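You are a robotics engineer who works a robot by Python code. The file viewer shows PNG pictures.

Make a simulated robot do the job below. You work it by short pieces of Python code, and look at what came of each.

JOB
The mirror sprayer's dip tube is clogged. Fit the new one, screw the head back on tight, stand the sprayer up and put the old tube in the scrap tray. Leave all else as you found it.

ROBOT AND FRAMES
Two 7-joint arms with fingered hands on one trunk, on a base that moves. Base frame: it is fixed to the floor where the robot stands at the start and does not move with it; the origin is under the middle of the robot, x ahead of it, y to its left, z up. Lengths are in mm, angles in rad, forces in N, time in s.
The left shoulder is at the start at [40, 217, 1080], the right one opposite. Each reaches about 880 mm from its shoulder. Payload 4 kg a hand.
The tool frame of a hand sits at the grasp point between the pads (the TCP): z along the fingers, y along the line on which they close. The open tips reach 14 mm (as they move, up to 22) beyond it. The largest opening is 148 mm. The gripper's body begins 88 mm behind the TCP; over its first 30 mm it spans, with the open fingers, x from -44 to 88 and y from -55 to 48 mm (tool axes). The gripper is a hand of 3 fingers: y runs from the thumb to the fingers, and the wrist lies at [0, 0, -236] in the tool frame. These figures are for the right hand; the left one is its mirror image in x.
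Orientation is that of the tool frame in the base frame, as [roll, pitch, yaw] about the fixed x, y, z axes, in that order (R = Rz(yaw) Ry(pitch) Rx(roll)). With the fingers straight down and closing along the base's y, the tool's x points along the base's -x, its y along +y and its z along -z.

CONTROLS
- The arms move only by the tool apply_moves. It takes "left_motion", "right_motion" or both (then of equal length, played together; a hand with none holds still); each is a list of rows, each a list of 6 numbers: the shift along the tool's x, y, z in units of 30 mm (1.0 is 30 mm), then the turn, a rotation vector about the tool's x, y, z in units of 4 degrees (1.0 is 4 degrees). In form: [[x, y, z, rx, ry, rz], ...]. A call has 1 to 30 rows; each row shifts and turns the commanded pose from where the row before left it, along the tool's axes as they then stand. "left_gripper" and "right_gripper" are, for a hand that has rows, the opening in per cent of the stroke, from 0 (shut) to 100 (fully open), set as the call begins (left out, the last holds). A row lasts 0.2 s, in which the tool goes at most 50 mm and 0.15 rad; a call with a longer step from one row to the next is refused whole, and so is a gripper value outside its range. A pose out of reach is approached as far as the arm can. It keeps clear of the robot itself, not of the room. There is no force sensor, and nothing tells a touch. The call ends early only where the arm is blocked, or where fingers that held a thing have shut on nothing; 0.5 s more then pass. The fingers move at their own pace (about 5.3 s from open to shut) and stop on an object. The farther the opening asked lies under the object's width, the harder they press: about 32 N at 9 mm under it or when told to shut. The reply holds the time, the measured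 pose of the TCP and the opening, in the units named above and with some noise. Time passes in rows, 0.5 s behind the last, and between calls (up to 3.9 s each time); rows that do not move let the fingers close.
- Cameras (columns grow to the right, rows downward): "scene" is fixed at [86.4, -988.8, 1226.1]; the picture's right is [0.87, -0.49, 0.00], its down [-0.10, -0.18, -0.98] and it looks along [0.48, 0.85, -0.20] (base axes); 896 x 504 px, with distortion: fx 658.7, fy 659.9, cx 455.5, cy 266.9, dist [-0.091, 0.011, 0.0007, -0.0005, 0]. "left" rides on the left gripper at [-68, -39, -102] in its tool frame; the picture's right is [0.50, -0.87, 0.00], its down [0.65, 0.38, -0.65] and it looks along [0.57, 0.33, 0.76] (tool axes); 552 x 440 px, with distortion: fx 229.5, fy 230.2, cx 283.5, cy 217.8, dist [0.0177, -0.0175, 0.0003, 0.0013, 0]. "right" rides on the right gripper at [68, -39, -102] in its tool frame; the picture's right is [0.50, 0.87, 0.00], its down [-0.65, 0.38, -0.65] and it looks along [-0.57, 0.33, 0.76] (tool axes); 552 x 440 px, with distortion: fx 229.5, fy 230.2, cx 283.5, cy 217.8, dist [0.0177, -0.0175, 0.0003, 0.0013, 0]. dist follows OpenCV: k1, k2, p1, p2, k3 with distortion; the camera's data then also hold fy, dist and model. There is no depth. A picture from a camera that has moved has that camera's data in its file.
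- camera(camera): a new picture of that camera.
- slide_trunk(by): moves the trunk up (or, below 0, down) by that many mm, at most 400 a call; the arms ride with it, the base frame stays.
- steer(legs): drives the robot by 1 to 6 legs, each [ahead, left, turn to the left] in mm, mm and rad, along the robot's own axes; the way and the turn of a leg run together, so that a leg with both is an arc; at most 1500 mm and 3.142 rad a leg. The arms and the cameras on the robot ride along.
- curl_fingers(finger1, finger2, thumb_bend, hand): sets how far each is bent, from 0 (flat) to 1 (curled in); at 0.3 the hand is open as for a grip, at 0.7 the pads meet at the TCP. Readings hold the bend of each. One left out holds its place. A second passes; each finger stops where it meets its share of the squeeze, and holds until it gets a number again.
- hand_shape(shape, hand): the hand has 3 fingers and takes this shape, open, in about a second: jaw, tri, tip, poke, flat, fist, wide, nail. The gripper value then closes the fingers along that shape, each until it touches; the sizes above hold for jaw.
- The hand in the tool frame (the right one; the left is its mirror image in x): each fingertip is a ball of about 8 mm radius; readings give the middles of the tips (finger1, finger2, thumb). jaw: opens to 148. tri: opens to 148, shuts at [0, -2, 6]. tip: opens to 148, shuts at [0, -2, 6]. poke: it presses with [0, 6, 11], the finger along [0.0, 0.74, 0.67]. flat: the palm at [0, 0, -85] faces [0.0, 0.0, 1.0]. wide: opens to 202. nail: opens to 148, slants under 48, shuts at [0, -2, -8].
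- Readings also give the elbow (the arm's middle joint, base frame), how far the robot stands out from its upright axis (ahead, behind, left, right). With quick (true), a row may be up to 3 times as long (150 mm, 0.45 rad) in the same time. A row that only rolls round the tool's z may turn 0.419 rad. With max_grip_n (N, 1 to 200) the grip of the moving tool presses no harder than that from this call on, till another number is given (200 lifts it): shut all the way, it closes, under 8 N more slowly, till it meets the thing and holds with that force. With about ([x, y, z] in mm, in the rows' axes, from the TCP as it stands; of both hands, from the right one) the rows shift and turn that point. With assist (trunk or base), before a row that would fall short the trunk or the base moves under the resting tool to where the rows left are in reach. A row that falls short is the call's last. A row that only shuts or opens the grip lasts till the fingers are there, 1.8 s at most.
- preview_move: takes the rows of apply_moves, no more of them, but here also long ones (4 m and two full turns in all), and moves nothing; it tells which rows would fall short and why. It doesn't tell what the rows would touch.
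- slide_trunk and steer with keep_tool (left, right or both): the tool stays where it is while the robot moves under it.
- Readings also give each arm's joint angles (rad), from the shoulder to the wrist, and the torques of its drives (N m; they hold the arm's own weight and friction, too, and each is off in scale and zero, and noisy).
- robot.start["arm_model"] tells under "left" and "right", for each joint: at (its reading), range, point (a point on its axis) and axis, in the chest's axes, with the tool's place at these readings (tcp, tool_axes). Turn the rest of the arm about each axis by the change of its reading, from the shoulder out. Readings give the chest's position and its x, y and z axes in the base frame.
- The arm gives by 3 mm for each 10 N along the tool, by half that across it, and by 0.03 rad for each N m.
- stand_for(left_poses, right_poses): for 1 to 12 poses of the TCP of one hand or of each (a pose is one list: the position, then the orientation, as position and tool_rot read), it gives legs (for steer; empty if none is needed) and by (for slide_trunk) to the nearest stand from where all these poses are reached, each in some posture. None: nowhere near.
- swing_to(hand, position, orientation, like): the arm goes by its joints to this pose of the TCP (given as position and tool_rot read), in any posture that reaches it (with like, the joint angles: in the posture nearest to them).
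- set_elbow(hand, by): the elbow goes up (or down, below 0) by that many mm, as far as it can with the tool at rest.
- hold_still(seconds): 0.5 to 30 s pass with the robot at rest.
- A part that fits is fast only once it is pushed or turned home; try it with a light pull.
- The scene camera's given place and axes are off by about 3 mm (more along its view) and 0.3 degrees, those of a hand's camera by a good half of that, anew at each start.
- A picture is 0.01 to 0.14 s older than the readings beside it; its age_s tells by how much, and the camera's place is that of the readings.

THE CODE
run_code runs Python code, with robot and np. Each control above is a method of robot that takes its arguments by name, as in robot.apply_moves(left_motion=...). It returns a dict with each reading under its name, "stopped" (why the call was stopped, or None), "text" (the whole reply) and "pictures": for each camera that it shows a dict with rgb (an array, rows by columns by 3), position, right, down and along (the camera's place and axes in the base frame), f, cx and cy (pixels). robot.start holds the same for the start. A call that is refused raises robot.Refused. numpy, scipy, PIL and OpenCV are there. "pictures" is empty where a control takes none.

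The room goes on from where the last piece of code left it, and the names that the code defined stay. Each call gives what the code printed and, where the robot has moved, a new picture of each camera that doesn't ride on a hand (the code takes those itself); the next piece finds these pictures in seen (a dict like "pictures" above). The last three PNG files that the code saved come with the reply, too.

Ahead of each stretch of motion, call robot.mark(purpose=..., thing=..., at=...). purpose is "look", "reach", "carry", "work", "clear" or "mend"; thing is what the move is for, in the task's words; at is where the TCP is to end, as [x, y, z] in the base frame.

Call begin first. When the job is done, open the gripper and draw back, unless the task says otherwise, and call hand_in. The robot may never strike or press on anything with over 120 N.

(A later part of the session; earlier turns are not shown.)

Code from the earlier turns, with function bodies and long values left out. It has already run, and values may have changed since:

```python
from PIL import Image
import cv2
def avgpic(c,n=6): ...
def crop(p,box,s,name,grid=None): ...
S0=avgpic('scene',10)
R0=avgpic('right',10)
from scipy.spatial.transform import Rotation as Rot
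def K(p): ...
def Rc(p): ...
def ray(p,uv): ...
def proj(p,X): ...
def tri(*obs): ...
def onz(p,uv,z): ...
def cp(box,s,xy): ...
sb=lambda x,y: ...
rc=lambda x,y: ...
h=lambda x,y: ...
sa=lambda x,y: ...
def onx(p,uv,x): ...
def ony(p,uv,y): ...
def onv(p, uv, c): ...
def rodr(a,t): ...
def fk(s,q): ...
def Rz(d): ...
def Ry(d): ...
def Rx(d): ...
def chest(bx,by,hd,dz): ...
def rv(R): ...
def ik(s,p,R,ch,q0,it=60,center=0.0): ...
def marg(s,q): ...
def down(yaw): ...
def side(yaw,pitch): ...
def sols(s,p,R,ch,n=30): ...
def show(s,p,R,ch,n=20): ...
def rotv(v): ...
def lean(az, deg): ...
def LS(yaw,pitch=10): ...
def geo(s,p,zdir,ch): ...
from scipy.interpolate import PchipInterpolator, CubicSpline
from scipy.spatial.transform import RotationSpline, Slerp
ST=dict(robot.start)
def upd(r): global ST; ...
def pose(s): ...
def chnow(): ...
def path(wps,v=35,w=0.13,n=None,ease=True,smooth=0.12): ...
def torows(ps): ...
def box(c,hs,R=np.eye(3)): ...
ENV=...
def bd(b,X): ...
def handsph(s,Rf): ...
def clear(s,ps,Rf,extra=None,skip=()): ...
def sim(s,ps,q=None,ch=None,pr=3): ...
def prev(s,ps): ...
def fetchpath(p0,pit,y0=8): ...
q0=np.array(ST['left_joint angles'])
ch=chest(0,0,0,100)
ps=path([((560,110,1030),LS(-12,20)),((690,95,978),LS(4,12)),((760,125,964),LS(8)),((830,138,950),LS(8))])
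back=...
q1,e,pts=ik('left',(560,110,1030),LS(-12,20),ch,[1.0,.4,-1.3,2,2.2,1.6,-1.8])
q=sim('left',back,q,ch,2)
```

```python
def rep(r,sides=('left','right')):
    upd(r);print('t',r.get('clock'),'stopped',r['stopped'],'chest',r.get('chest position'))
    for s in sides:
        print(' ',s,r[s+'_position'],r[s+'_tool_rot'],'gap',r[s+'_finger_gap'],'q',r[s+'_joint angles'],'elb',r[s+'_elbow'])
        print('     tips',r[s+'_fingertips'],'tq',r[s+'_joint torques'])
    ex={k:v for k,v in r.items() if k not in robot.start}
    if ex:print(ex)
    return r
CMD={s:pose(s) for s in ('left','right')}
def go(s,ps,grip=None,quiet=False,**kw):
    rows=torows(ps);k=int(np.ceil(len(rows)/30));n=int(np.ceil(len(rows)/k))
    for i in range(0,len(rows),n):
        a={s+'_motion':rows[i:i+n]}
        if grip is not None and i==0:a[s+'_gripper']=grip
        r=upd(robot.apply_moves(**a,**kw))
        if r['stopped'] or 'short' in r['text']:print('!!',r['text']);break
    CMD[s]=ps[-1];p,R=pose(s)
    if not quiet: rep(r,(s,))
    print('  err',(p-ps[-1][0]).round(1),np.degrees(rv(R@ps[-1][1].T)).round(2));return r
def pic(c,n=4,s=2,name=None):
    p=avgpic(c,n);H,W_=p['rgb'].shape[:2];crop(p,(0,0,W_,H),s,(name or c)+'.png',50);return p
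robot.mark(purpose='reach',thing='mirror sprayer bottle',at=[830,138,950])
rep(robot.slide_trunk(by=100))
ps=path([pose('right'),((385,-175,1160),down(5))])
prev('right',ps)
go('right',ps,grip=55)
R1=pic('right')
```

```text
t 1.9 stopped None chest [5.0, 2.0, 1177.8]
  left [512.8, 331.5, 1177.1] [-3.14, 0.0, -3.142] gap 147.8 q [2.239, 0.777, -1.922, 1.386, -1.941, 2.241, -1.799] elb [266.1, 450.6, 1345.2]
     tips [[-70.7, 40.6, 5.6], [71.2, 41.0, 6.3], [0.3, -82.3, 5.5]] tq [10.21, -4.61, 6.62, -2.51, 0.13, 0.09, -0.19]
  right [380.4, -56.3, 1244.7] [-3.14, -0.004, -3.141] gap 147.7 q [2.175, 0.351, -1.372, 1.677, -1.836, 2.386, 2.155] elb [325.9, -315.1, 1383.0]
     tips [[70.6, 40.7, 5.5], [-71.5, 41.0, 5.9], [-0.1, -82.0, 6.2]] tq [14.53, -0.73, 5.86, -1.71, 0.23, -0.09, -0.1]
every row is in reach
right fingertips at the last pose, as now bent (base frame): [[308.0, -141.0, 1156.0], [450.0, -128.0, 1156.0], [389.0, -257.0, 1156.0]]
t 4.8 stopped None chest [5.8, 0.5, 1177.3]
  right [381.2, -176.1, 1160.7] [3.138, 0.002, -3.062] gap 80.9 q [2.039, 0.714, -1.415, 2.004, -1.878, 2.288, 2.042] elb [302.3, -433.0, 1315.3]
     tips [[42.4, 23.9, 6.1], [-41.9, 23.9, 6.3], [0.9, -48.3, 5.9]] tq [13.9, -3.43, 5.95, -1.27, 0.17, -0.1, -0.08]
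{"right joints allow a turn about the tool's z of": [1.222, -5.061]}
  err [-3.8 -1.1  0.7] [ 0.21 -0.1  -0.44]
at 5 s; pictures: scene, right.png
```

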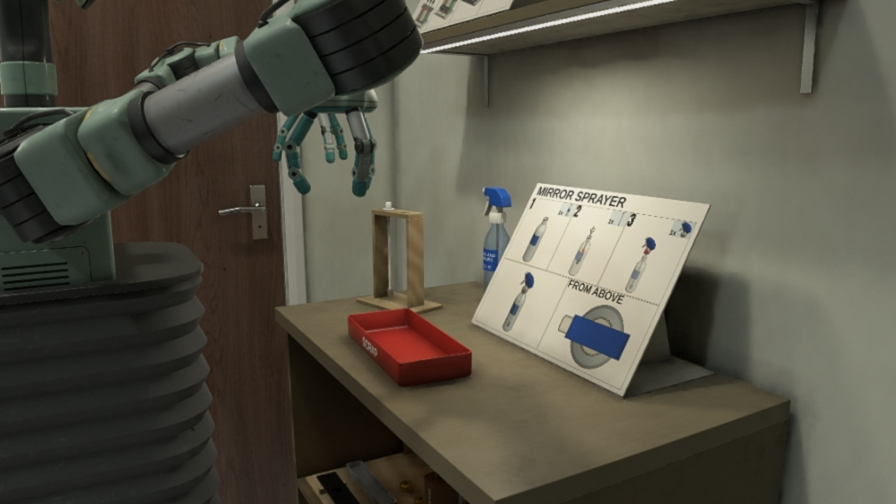

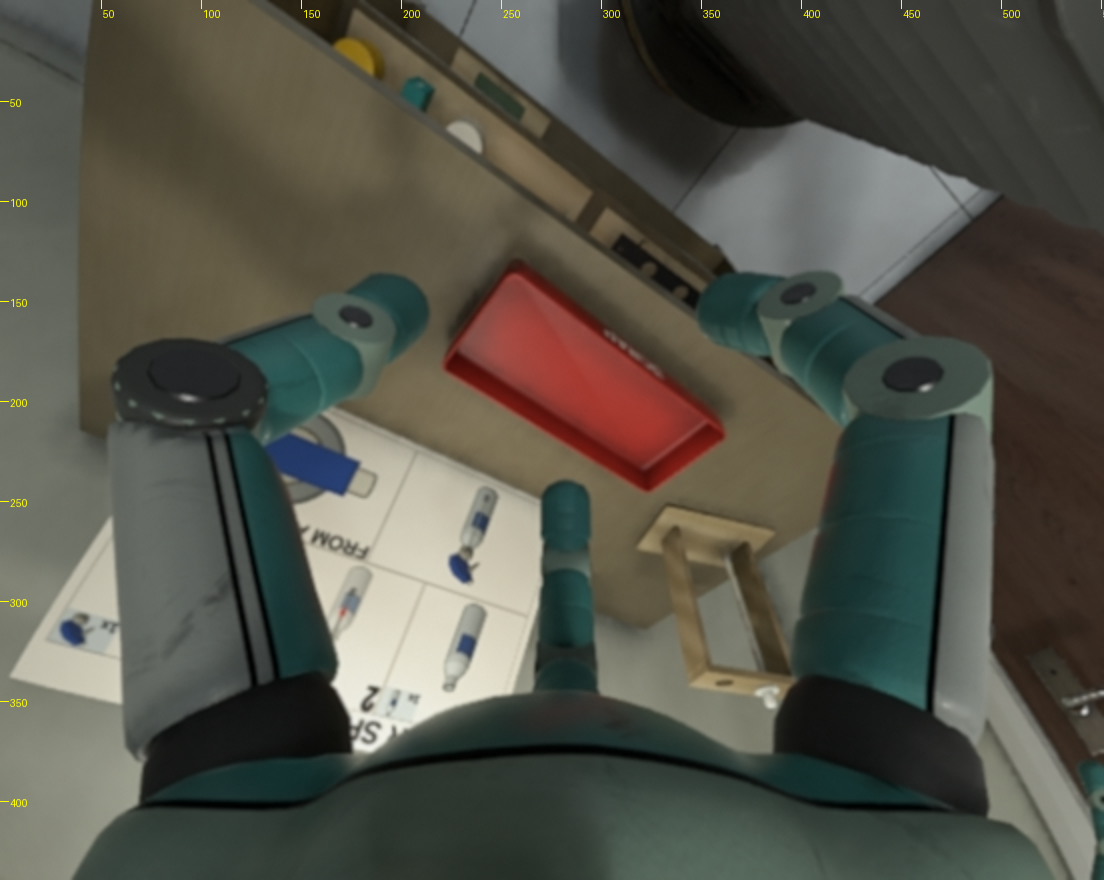

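```python
for i in range(3): print(robot.camera(camera='right')['pictures']['right']['position'])
def handsph(s,Rf):
    sg=-1 if s=='left' else 1;S=[]
    for a in (30,150,270):
        u=np.array([np.cos(np.radians(a)),np.sin(np.radians(a)),0]);r2=Rf+(82-Rf)*.2;k=67 if Rf>40 else 60
        for r,z,rr in [(Rf,6,9),(r2,-14,11),(k,-42,12),(50,-65,12),(35,-88,13)]:S.append([*(u*r+[0,0,z]),rr])
    S+= [[0,0,-125,45],[0,0,-160,45],[0,0,-200,50],[0,0,-236,58],[sg*74,-42.5,-109,17],[sg*66,-38,-128,9]]
    return np.array(S)
q0=np.array(ST['left_joint angles']);ch=chnow()
for tp,tR in [((540,150,1050),LS(-45,25)),((545,130,1060),LS(-40,30)),((560,90,1060),LS(-30,28)),((580,60,1060),LS(-18,24)),((590,50,1050),LS(-5,20))]:
    q1,e,pts=ik('left',tp,tR,ch,[1.1,.7,-1.3,2,.5,-1.0,1.9])
    print(tp,q1.round(2),e.round(3),pts[3].round())
    ps=[]
    for t in np.linspace(0,1,11):
        p,R,_,_=fk('left',q0+(q1-q0)*t);ps.append((ch[1]@p+ch[0],ch[1]@R))
    X=np.array([p for p,R in ps]);u=X[-1]-X[0];t=np.clip((X-X[0])@u/(u@u),0,1)
    print([tuple(int(v) for v in p) for p,R in ps]);print('dev',np.linalg.norm(X-X[0]-t[:,None]*u,axis=1).max().round(),clear('left',ps,82))
```

```text
[ 317.6 -220.6 1263.2]
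[ 317.6 -220.6 1263.2]
[ 317.6 -220.6 1263.2]
(540, 150, 1050) [ 1.46  1.11 -1.53  2.18  1.08 -0.57  1.3 ] 0.001 [ 229.  530. 1159.]
[(508, 329, 1180), (508, 270, 1150), (501, 206, 1139), (491, 147, 1148), (488, 103, 1173), (496, 80, 1201), (517, 77, 1219), (543, 89, 1213), (564, 109, 1179), (566, 130, 1121), (539, 150, 1050)]
dev 180.0 {'stand': (30, 10, 0), 'spigot': (49, 10, 1)}
(545, 130, 1060) [ 1.47  1.01 -1.44  2.21  1.14 -0.89  1.53] 0.0 [ 261.  509. 1159.]
[(508, 329, 1180), (514, 262, 1154), (510, 189, 1147), (502, 123, 1163), (499, 75, 1196), (509, 51, 1230), (532, 50, 1249), (560, 63, 1240), (579, 85, 1200), (577, 107, 1135), (544, 130, 1060)]
dev 203.0 {'stand': (34, 10, 0), 'spigot': (62, 10, 1)}
(560, 90, 1060) [ 1.35  0.81 -1.31  2.26  0.98 -1.28  1.94] 0.0 [ 309.  461. 1126.]
[(508, 329, 1180), (524, 254, 1152), (526, 169, 1143), (519, 91, 1159), (515, 34, 1193), (522, 3, 1229), (544, 0, 1249), (571, 12, 1239), (590, 34, 1197), (588, 61, 1132), (559, 90, 1059)]
dev 210.0 {'stand': (41, 10, 0), 'spigot': (61, 2, 5)}
(580, 60, 1060) [ 1.23  0.59 -1.23  2.23  0.87 -1.7   2.22] 0.0 [ 346.  394. 1082.]
[(508, 329, 1180), (536, 245, 1150), (544, 147, 1141), (539, 56, 1158), (534, -9, 1195), (542, -42, 1234), (565, -46, 1253), (593, -29, 1239), (611, -2, 1192), (607, 27, 1126), (579, 59, 1059)]
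dev 221.0 {'stand': (53, 10, 0), 'spigot': (58, 1, 5)}
(590, 50, 1050) [ 1.08  0.38 -1.15  2.17  0.76 -2.08  2.39] 0.0 [ 354.  327. 1024.]
[(508, 329, 1180), (546, 237, 1147), (561, 127, 1135), (558, 24, 1153), (553, -47, 1193), (562, -80, 1233), (587, -78, 1251), (616, -54, 1231), (630, -20, 1178), (620, 15, 1110), (589, 50, 1049)]
dev 239.0 {'stand': (49, 2, 5), 'spigot': (54, 1, 5), 'tray': (72, 10, 10)}
at 5 s; pictures: none, as the robot has not moved
```

```python
tp,tR=np.array([525,140,1058.]),LS(-45,25)
q1,e,pts=ik('left',tp,tR,ch,[1.1,.7,-1.3,2,.5,-1.0,1.9]);print(q1,pts[3])
def eul(R): return [float(v) for v in Rot.from_matrix(R).as_euler('xyz')]
r=rep(robot.swing_to(hand='left',position=list(map(float,tp)),orientation=eul(tR),like=[float(v) for v in q1]),('left',))
CMD['left']=(tp,tR)
ps=path([CMD['left'],((610,75,1010),LS(-12,16)),((700,88,975),LS(6,11)),((770,120,961),LS(8)),((830,138,950),LS(8))])
print(len(ps),clear('left',ps,66));sim('left',ps);prev('left',ps)
L1=pic('left')
```

```text
[ 1.435  1.11  -1.478  2.247  1.056 -0.653  1.384] [ 228.906  529.904 1155.57 ]
t 10.1 stopped None chest [5.4, 0.6, 1177.6]
  left [525.7, 141.5, 1057.8] [2.064, 0.473, 1.024] gap 147.8 q [1.428, 1.114, -1.466, 2.257, 1.052, -0.661, 1.393] elb [227.3, 535.0, 1158.3]
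     tips [[-70.7, 40.6, 5.6], [71.2, 41.0, 6.3], [0.3, -82.3, 5.5]] tq [8.84, 1.02, 8.59, -0.31, -0.08, 0.32, -0.01]
15 {'table': (23, 14, 11), 'wall': (60, 14, 5), 'stand': (19, 10, 2), 'standbase': (71, 14, 15), 'spigot': (79, 0, 1), 'tray': (31, 8, 12), 'board': (6, 10, 10)}
0 [ 1.41  1.11 -1.45  2.24  1.07 -0.66  1.37] m 0.27 e 0.0 elb [ 229.  530. 1152.]
3 [ 1.16  0.86 -1.26  2.3   0.69 -1.17  1.92] m 0.22 e 0.0 elb [ 284.  473. 1083.]
6 [ 0.95  0.52 -1.14  2.1   0.42 -1.57  2.14] m 0.42 e 0.0 elb [316. 375. 996.]
9 [ 0.87  0.28 -1.04  1.63  0.06 -1.49  2.16] m 0.68 e 0.0 elb [325. 292. 960.]
12 [ 0.96  0.22 -0.99  1.2  -0.11 -1.1   2.11] m 0.62 e 0.0 elb [347. 270. 984.]
14 [ 1.01  0.15 -0.96  0.95 -0.21 -0.9   2.09] m 0.55 e 0.0 elb [ 359.  247. 1000.]
every row is in reach
left fingertips at the last pose, as now bent (base frame): [[854.0, 100.0, 1019.0], [825.0, 220.0, 949.0], [829.0, 96.0, 879.0]]
at 10 s; pictures: scene, left.png
```

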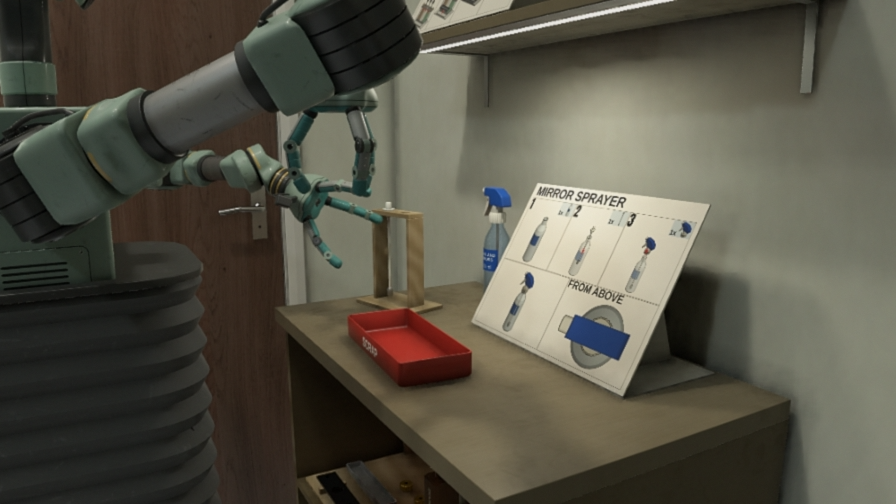

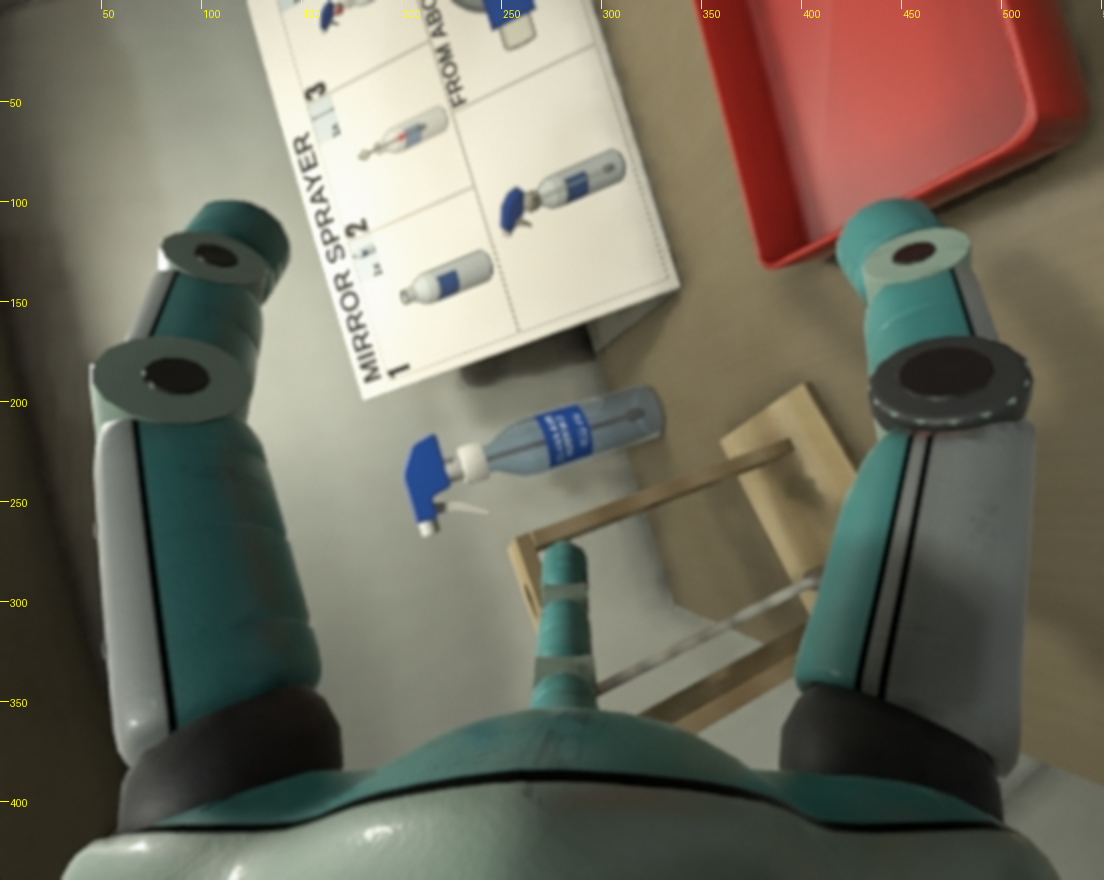

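```python
for n,a,b in [('board BL',sb(884,1025),h(680,287)),('board TL',sa(362,65),h(363,400)),('top near front',sb(448,281),h(507,547)),('collar mid',sb(1067,299),h(471,462)),('base near back',sb(684,908),h(721,441)),('tray far back',h(818,617),h(764,267))]:
    print(n,*tri((S0,a),(L1,b)))
print('old filter',*tri((R0,rc(234,440)),(L1,h(634,414))))
for w2,w3 in [((700,88,975),(770,120,961)),((700,92,1000),(770,122,975)),((710,96,1005),(775,126,978))]:
    ps=path([CMD['left'],((610,78,1022),LS(-12,16)),(w2,LS(6,11)),(w3,LS(8)),((830,138,950),LS(8))],v=10)
    print(clear('left',ps,66))
im=crop(L1,(190,180,350,290),8,'a.png',10)
```

```text
board BL [714.038  53.872 866.647] [0.4, 0.4]
board TL [ 861.39    51.697 1126.313] [1.1, 1.1]
top near front [ 650.53   190.795 1063.958] [4.0, 4.0]
collar mid [ 825.135  136.677 1051.617] [2.0, 2.0]
base near back [721.205 182.155 868.735] [0.2, 0.2]
tray far back [598.422  88.624 899.152] [0.2, 0.2]
old filter [823.888 136.807 881.113] [2.4, 2.4]
{'table': (23, 38, 11), 'wall': (60, 38, 5), 'stand': (17, 28, 2), 'standbase': (71, 38, 15), 'spigot': (79, 0, 1), 'tray': (33, 19, 12), 'board': (5, 26, 10)}
{'table': (23, 38, 11), 'wall': (60, 38, 5), 'stand': (14, 27, 2), 'standbase': (71, 38, 15), 'spigot': (79, 0, 1), 'tray': (34, 38, 18), 'board': (13, 26, 10)}
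{'table': (23, 38, 11), 'wall': (60, 38, 5), 'stand': (13, 27, 2), 'standbase': (71, 38, 15), 'spigot': (79, 0, 1), 'tray': (34, 38, 18), 'board': (13, 38, 19)}
at 10 s; pictures: a.png
```

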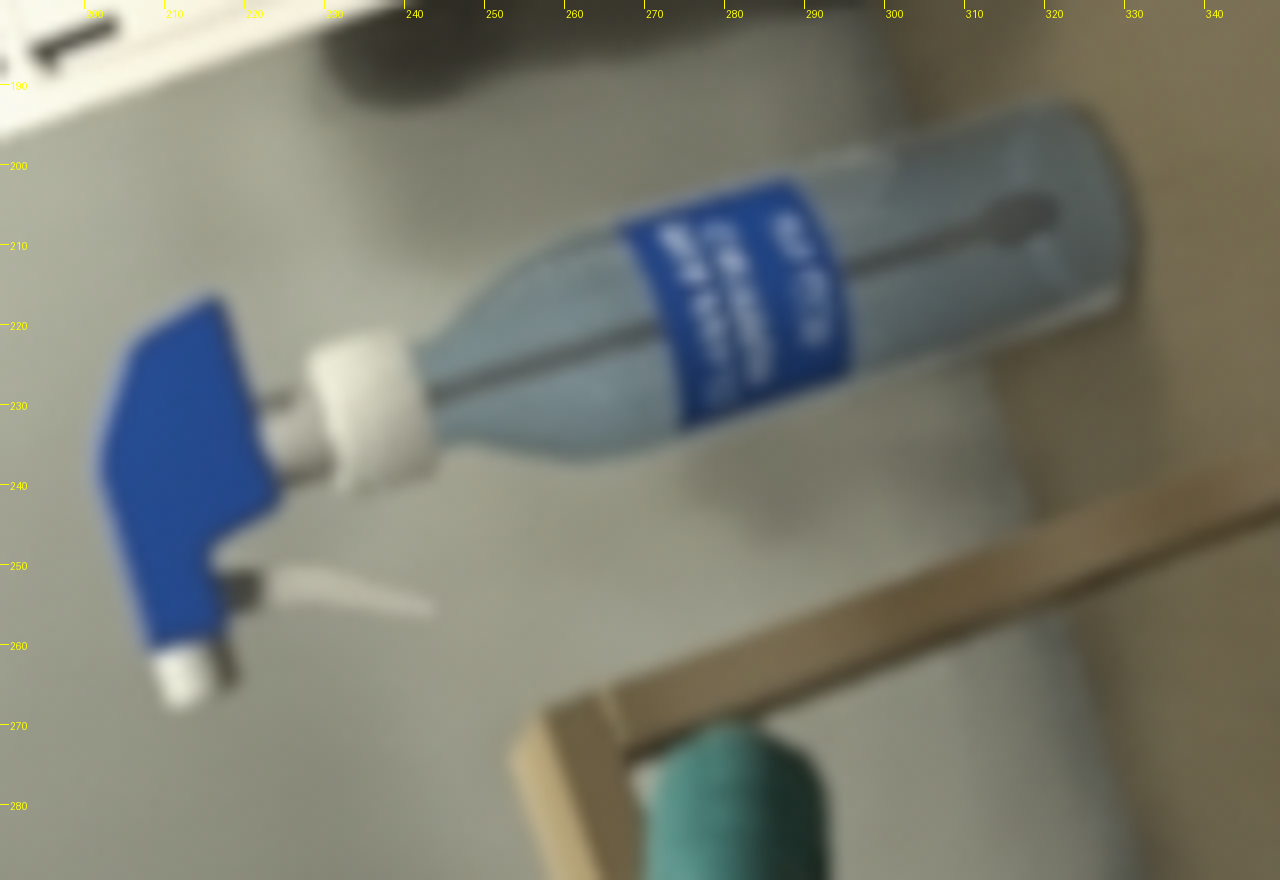

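```python
wp=[CMD['left'],((610,80,1024),LS(-14,16)),((700,95,1004),LS(3,11)),((768,120,978),LS(4)),((821,125,950),LS(4))]
print(clear('left',path(wp,v=10),66))
go('left',path(wp[:3]),grip=76)
L2=pic('left')
```

```text
{'table': (23, 36, 11), 'wall': (71, 36, 5), 'stand': (11, 26, 2), 'standbase': (72, 36, 15), 'spigot': (79, 0, 1), 'tray': (34, 36, 18), 'board': (16, 26, 10)}
t 13.1 stopped None chest [5.9, -0.4, 1177.3]
  left [699.4, 94.7, 1003.5] [1.794, 0.51, 1.731] gap 109.2 q [1.079, 0.414, -1.279, 1.754, 0.274, -1.583, 2.358] elb [348.3, 336.9, 1021.1]
     tips [[-54.5, 31.7, 6.0], [54.4, 31.4, 6.0], [0.1, -64.1, 6.2]] tq [12.08, 0.96, 7.37, 0.65, -1.05, 0.02, -0.04]
{"left joints allow a turn about the tool's z of": [6.283, -1.92]}
  err [-0.6 -0.3 -0.5] [ 0.15  0.15 -0.18]
at 13 s; pictures: scene, left.png
```

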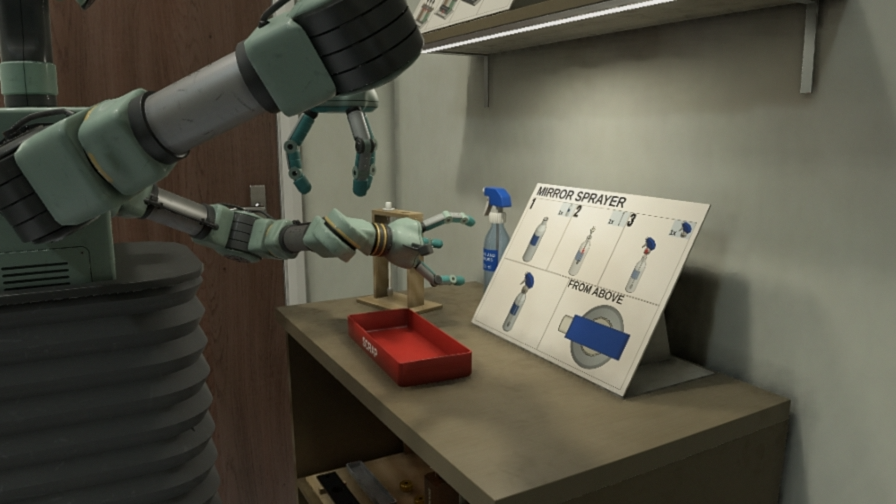

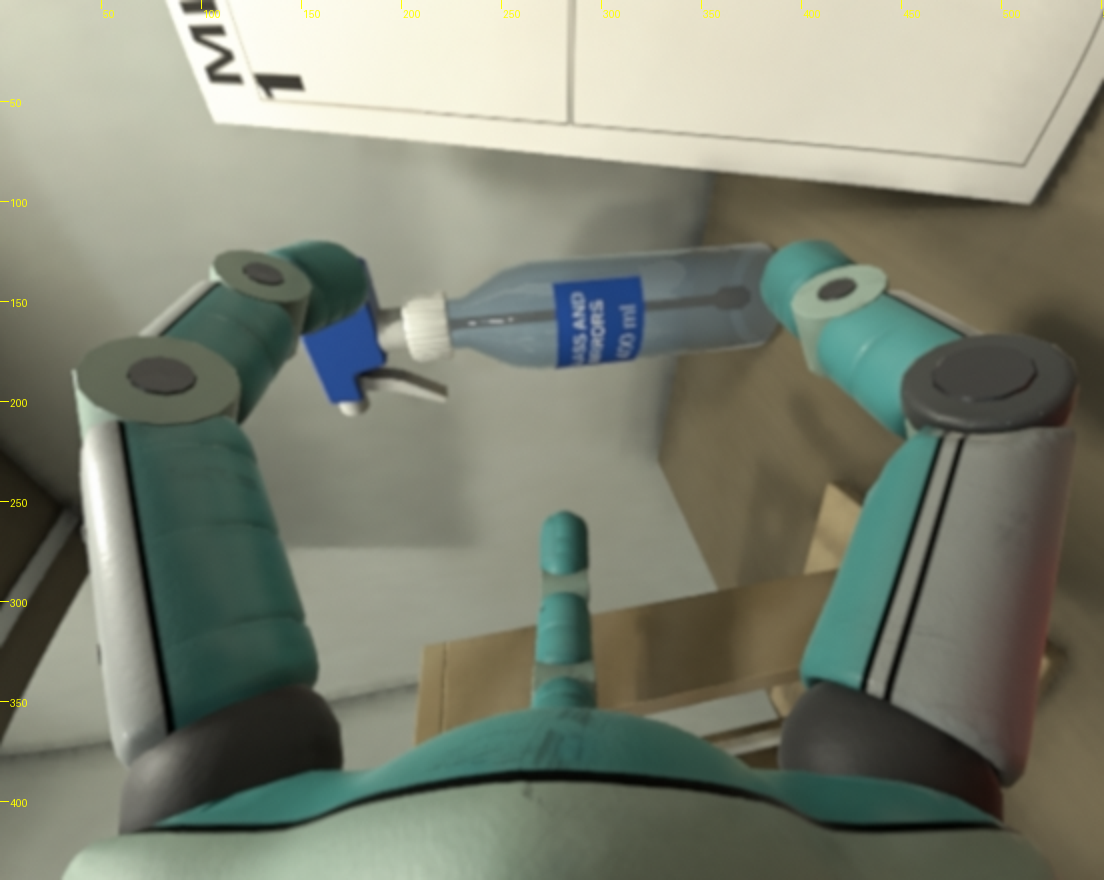

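```python
from PIL import ImageDraw
def ortho(p,O,ex,ey,xr,yr,s,name=None,g=10):
    xs=np.arange(xr[0],xr[1],1/s);ys=np.arange(yr[1],yr[0],-1/s);X,Y=np.meshgrid(xs,ys)
    W3=np.array(O,float)+X[...,None]*np.array(ex)+Y[...,None]*np.array(ey)
    Yc=(W3-p['position'])@Rc(p);x=Yc[...,0]/Yc[...,2];y=Yc[...,1]/Yc[...,2];k1,k2,p1,p2,k3=p['dist'];r2=x*x+y*y;f=1+k1*r2+k2*r2*r2
    u=(x*f+2*p1*x*y+p2*(r2+2*x*x))*p['f']+p['cx'];v=(y*f+p1*(r2+2*y*y)+2*p2*x*y)*p['fy']+p['cy']
    u[Yc[...,2]<=1]=-99
    im=Image.fromarray(cv2.remap(p['rgb'],u.astype(np.float32),v.astype(np.float32),cv2.INTER_CUBIC))
    if g:
        d=ImageDraw.Draw(im)
        for a in range(int(np.ceil(xr[0]/g))*g,int(xr[1]),g):
            d.text(((a-xr[0])*s+2,2),str(a),fill=(255,255,0))
            for b in range(int(np.ceil(yr[0]/g))*g,int(yr[1]),g):
                cx_,cy_=(a-xr[0])*s,(yr[1]-b)*s;d.line([cx_-2,cy_,cx_+2,cy_],fill=(255,0,0));d.line([cx_,cy_-2,cx_,cy_+2],fill=(255,0,0))
        for b in range(int(np.ceil(yr[0]/g))*g,int(yr[1]),g):d.text((2,(yr[1]-b)*s-5),str(b),fill=(255,255,0))
    if name:im.save(name)
    return im
def elev(p,c,xr,zr,s,name=None,g=10):
    n=np.array([c[0],c[1],0.])-p['position'];n[2]=0;n/=np.linalg.norm(n);ex=np.array([n[1],-n[0],0]);print('right dir',ex)
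    return ortho(p,(c[0],c[1],0),ex,(0,0,1),xr,zr,s,name,g)
def plan(p,c,z,r,s,name=None,g=10): return ortho(p,(0,0,z),(1,0,0),(0,1,0),(c[0]-r,c[0]+r),(c[1]-r,c[1]+r),s,name,g)
def hcat(ims,name):
    o=Image.new('RGB',(sum(i.width for i in ims),max(i.height for i in ims)));x=0
    for i in ims:o.paste(i,(x,0));x+=i.width
    o.save(name)
print('collar',*tri((S0,sb(1067,299)),(L1,h(471,462)),(L2,h(428,326))))
print('filter',*tri((R0,rc(234,440)),(L1,h(634,414)),(L2,h(733,297))))
print('board BL',*tri((S0,sb(884,1025)),(L2,h(1032,205))))
c=(824.5,137)
hcat([elev(p,c,(-55,45),(850,1125),4.5) for p in (S0,L1,L2)],'a.png')
print('trigger tip',*tri((S0,cp((470,178),20,(325,757))),(L1,cp((190,180),8,(434,609))),(L2,h(446,395))))
print('rear bottom near corner',*tri((S0,cp((470,178),20,(645,582))),(L1,cp((190,180),8,(220,294)))))
print('front top near corner',*tri((S0,cp((470,178),20,(300,195))),(L1,cp((190,180),8,(152,655))),(L2,h(334,404))))
```

```text
collar [ 824.973  136.559 1051.859] [2.2, 1.8, 0.4]
filter [825.613 136.85  880.603] [2.8, 2.0, 1.0]
board BL [713.636  53.31  866.581] [0.2, 0.2]
right dir [ 0.836 -0.548  0.   ]
right dir [-0.033 -0.999  0.   ]
right dir [ 0.491 -0.871  0.   ]
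trigger tip [ 827.843  184.468 1050.229] [2.3, 1.2, 1.1]
rear bottom near corner [ 815.125  104.519 1076.143] [0.9, 0.9]
front top near corner [ 817.576  174.043 1109.836] [1.4, 1.5, 0.2]
at 13 s; pictures: a.png
```

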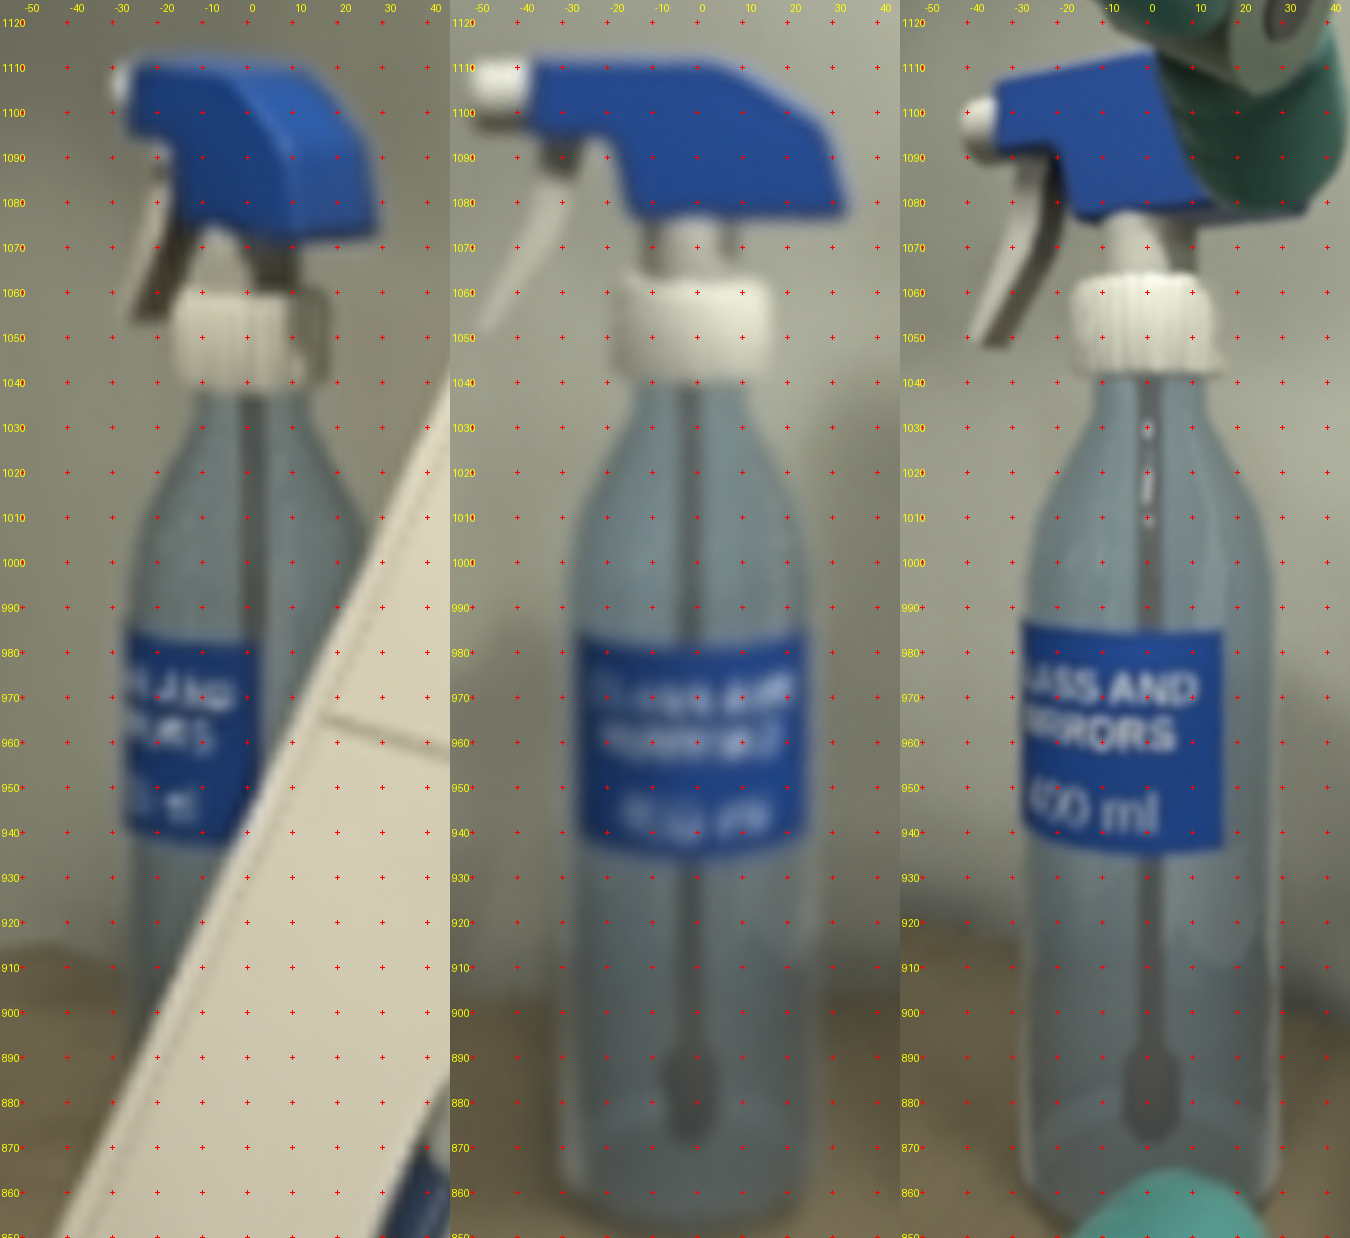

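```python
wp=[CMD['left'],((735,101,995),LS(4,9)),((772,119,978),LS(4,6)),((823.8,124.7,956),LS(4,2))]
print(clear('left',path(wp,v=10),64))
ps=path(wp,v=25);r=prev('left',ps)
if 'every row' in r['text']:
    go('left',ps)
    L3=pic('left')
    elev(L3,(825,137),(-60,60),(850,1125),4,'a.png')
```

```text
{'table': (27, 16, 11), 'wall': (77, 16, 5), 'stand': (15, 0, 2), 'standbase': (53, 16, 17), 'tray': (8, 16, 18), 'board': (11, 5, 10)}
every row is in reach
left fingertips at the last pose, as now bent (base frame): [[834.0, 94.0, 1011.0], [825.0, 189.0, 956.0], [830.0, 93.0, 900.0]]
t 15.0 stopped None chest [5.3, -0.5, 1177.9]
  left [823.9, 126.5, 955.4] [1.615, 0.519, 1.665] gap 109.2 q [1.141, 0.246, -1.431, 1.005, -0.236, -0.988, 2.587] elb [369.5, 275.7, 1033.2]
     tips [[-54.5, 31.7, 6.0], [54.4, 31.4, 6.0], [0.1, -64.1, 6.2]] tq [13.32, -0.3, 5.82, -0.29, -0.77, -0.13, -0.03]
{"left joints allow a turn about the tool's z of": [6.283, -2.094]}
  err [ 0.1  1.8 -0.6] [0.22 0.22 0.13]
right dir [ 0.702 -0.712  0.   ]
at 15 s; pictures: scene, left.png, a.png
```

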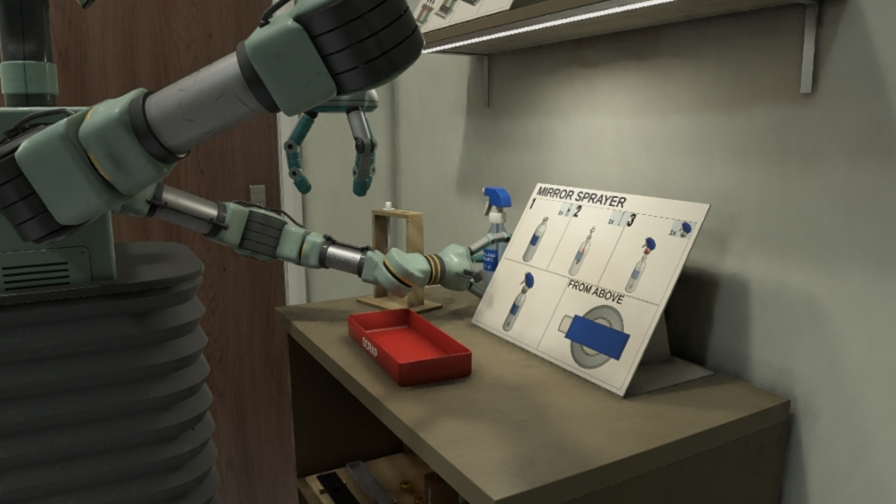

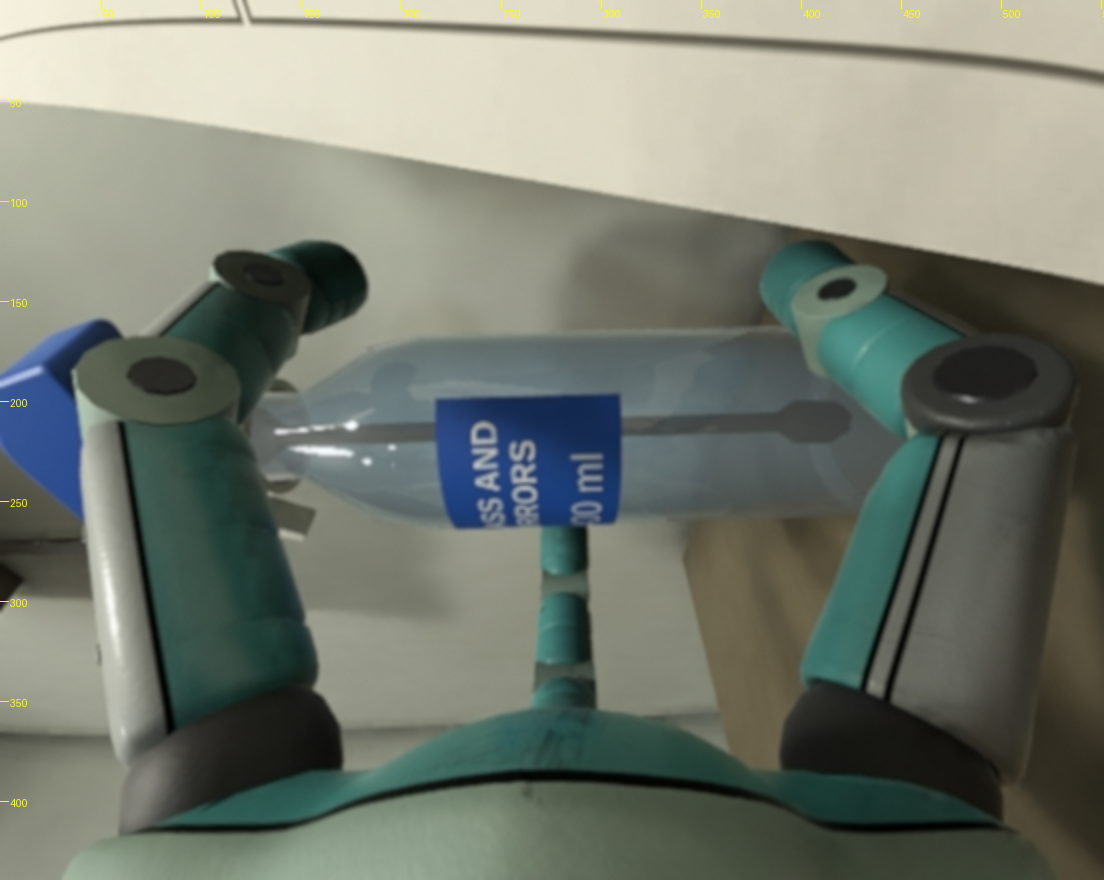

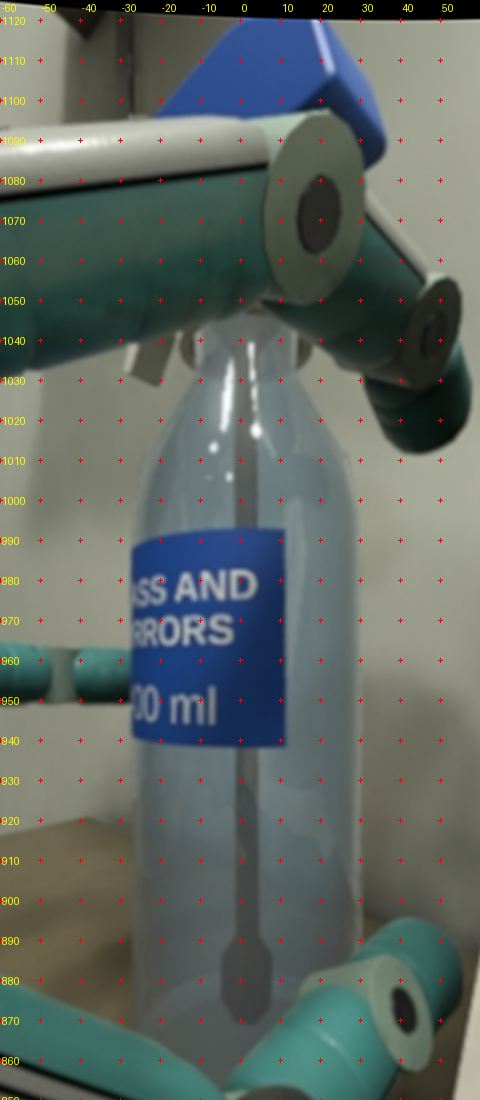

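```python
Z=[0.]*6
r=rep(robot.apply_moves(left_motion=[Z],left_gripper=0),('left',))
print(r['left_bend'])
L4=pic('left')
elev(L4,(825,137),(-60,60),(850,1125),4,'a.png')
```

```text
t 17.6 stopped None chest [4.8, -0.5, 1178.0]
  left [823.8, 126.7, 956.2] [1.616, 0.519, 1.666] gap 52.7 q [1.141, 0.248, -1.429, 1.005, -0.234, -0.99, 2.583] elb [369.5, 275.7, 1033.2]
     tips [[-17.2, -5.8, -3.2], [36.3, 31.7, 5.3], [0.5, -23.4, 0.7]] tq [13.17, -0.45, 5.9, -0.21, -0.32, 0.15, 0.12]
{"left joints allow a turn about the tool's z of": [6.283, -2.094]}
[0.71, 0.49, 0.58]
right dir [ 0.703 -0.711  0.   ]
at 18 s; pictures: scene, left.png, a.png
```

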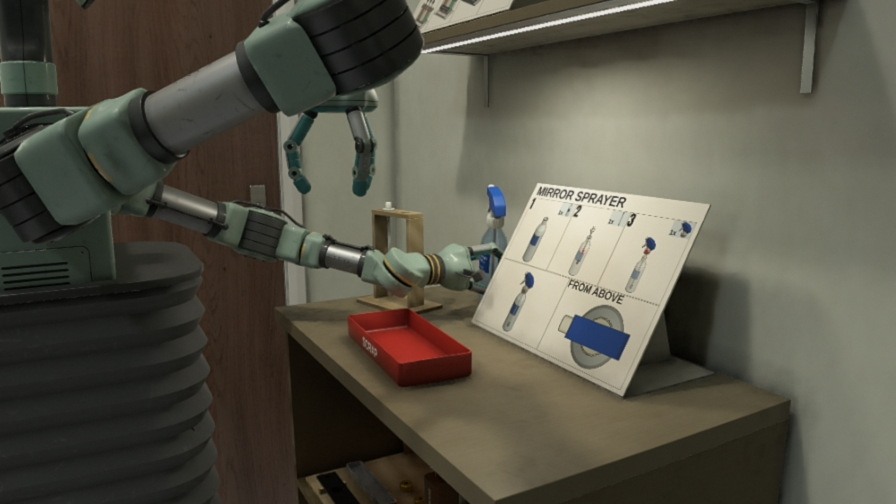

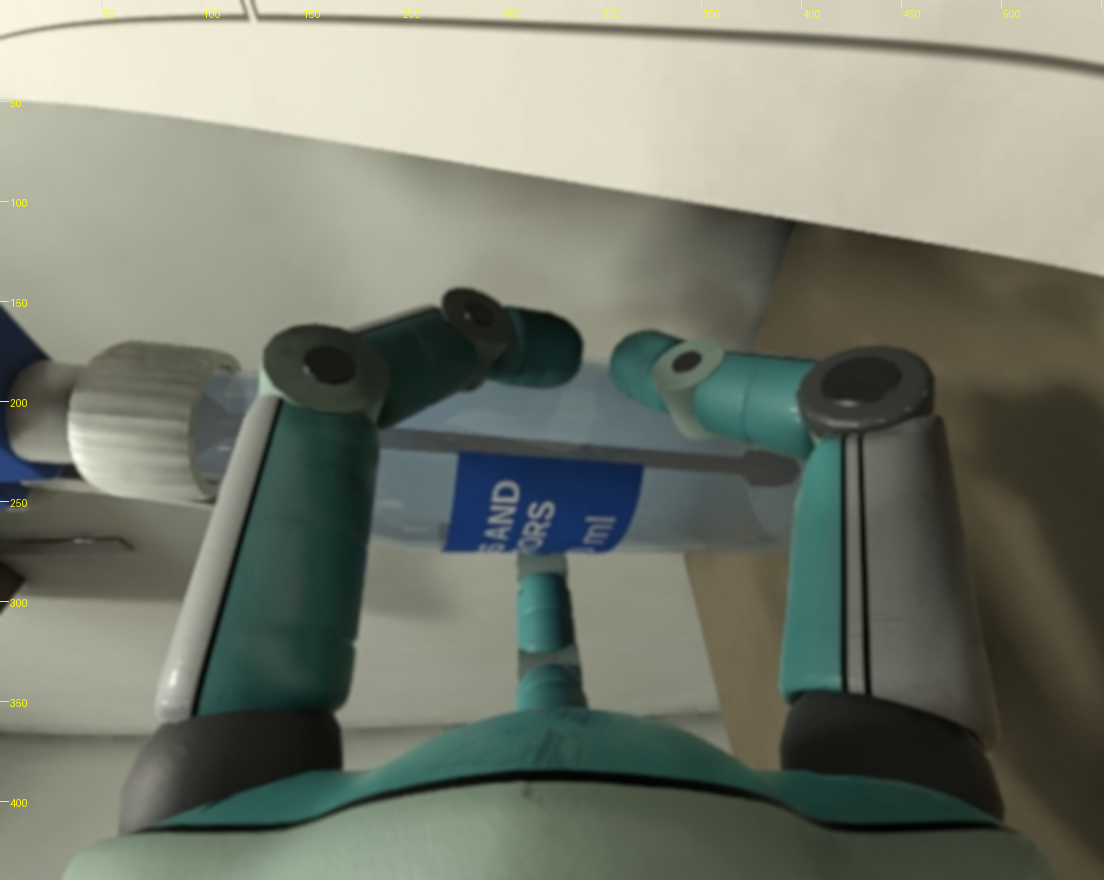

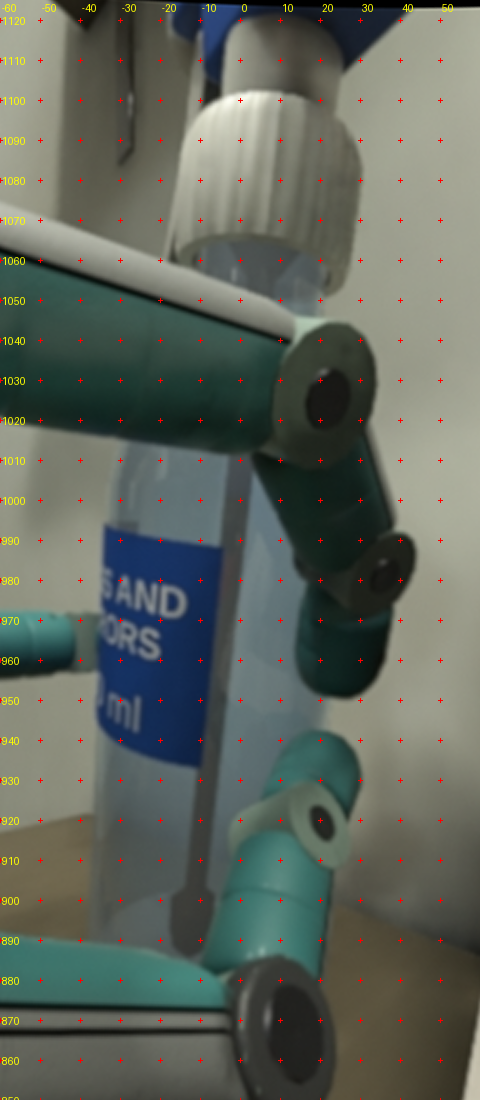

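```python
S1=avgpic('scene',8)
crop(S1,(440,175,530,305),9,'a.png',10)
im=crop(L4,(0,130,480,330),3,'b.png',20)
```

```text
at 18 s; pictures: a.png, b.png
```

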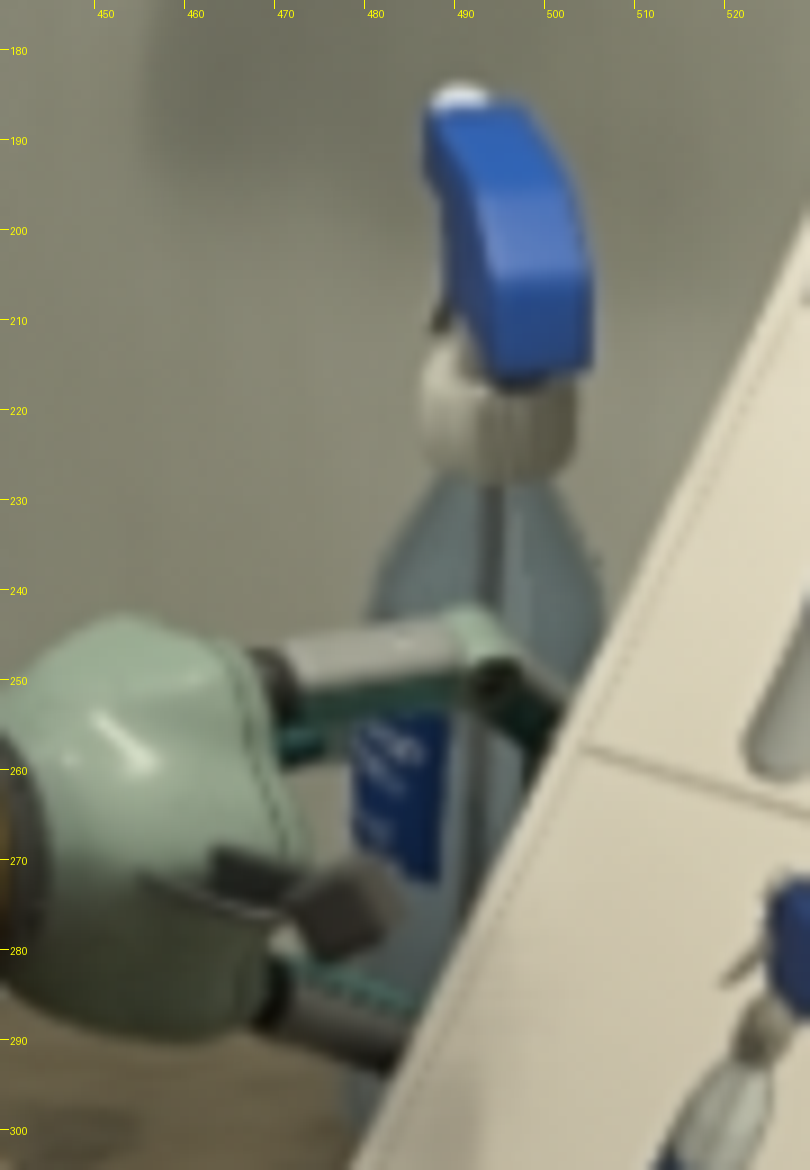

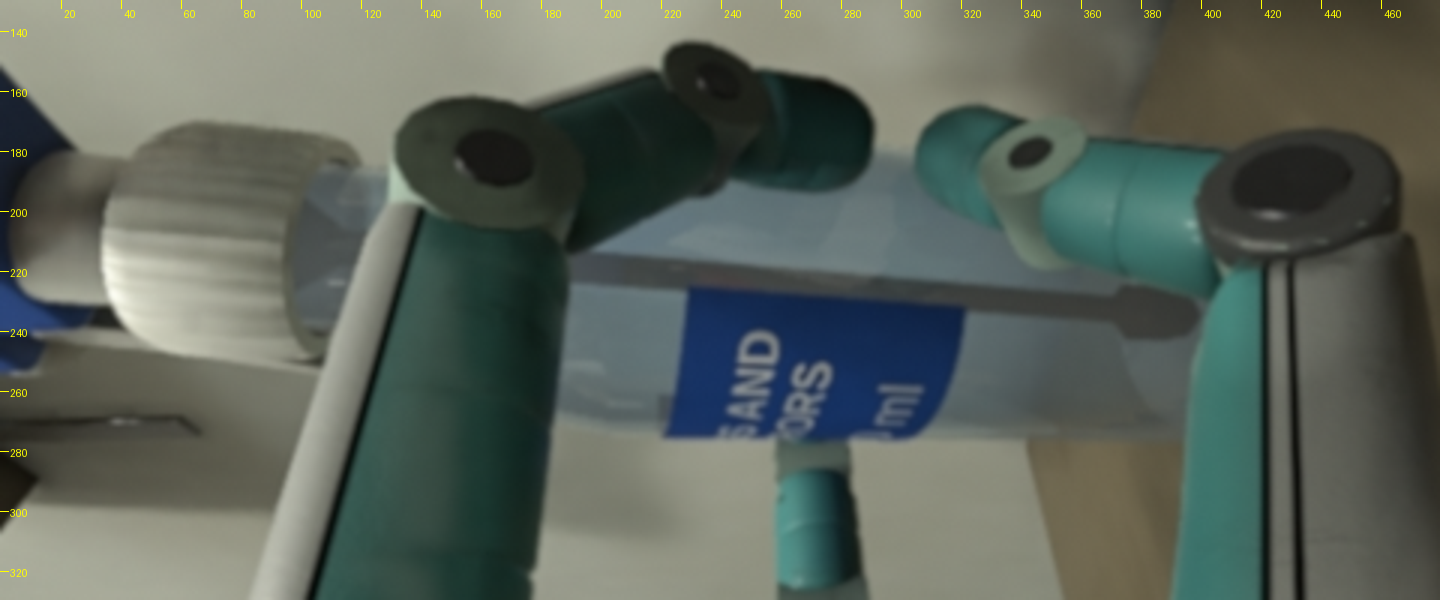

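```python
from scipy.optimize import least_squares
def fitaxis(obs,x0,z0=956):
    rs=[(*ray(p,uv),r,w) for p,uv,r,w in obs]
    def f(x):
        c=np.array([x[0],x[1],z0]);a=np.array([x[2],x[3],1.]);o_=[]
        for o,d,r,w in rs:
            n=np.cross(d,a);n/=np.linalg.norm(n);o_.append(w*(abs((c-o)@n)-r) if r else w*((c-o)@n))
        return o_
    s=least_squares(f,x0,x_scale=[1,1,.01,.01]);a=np.array([*s.x[2:],1.]);print('res',s.fun.round(1));return np.array([*s.x[:2],z0]),a/np.linalg.norm(a)
def along(p,uv,c,a):
    o,d=ray(p,uv);t=np.linalg.lstsq(np.c_[a,-d],o-c,rcond=None)[0];return t[0]
b=lambda x,y:cp((0,130),3,(x,y));s1=lambda x,y:cp((440,175),9,(x,y))
c,a=fitaxis([(L4,b(205,121),17.2,1),(L4,b(200,357),17.2,1),(L4,b(895,152),28.5,1),(L4,b(700,438),28.7,1),(L4,b(900,439),28.7,1),(L4,b(1130,439),28.5,1),(L4,b(620,268),0,1),(L4,b(1050,303),0,1),(S1,s1(498,430),0,.5),(S1,s1(489,560),0,.5),(S1,s1(470,860),0,.5)],[820,135,-.2,-.2])
print(c,a,np.degrees(np.arccos(a[2])))
tf=along(L4,b(1157,311),c,a);print('filter',tf,c+a*tf,'collar',along(S1,s1(498,420),c,a))
base=c+a*(tf-20);print('base centre',base,'lowest',base[2]-27*np.sqrt(1-a[2]**2))
p,R=pose('left')
for t in ST['left_fingertips']:
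    X=p+R@t;d=X-c;print(X,'h',d@a,'rad',np.linalg.norm(d-(d@a)*a),(d-(d@a)*a))
```

```text
res [-0.1 -0.4 -0.6 -0.5 -0.2  0.2 -0.7 -0.6  0.9  1.1  1.3]
[820.271 140.616 956.   ] [-0.157 -0.313  0.937] 20.508145721649264
filter -78.11620064412323 [832.505 165.097 882.835] collar 95.9107953013648
base centre [835.637 171.364 864.102] lowest 854.6429748745883
[822.043 108.714 959.826] h 13.303535929945674 rad 29.30016125103011 [  3.855 -27.732  -8.635]
[826.018 174.235 965.484] h -2.55258834365424 rad 35.30855635460213 [ 5.347 32.819 11.875]
[824.506 115.54  935.627] h -11.88684934851512 rad 30.33960076139274 [  2.373 -28.801  -9.24 ]
at 18 s; pictures: none, as the robot has not moved
```

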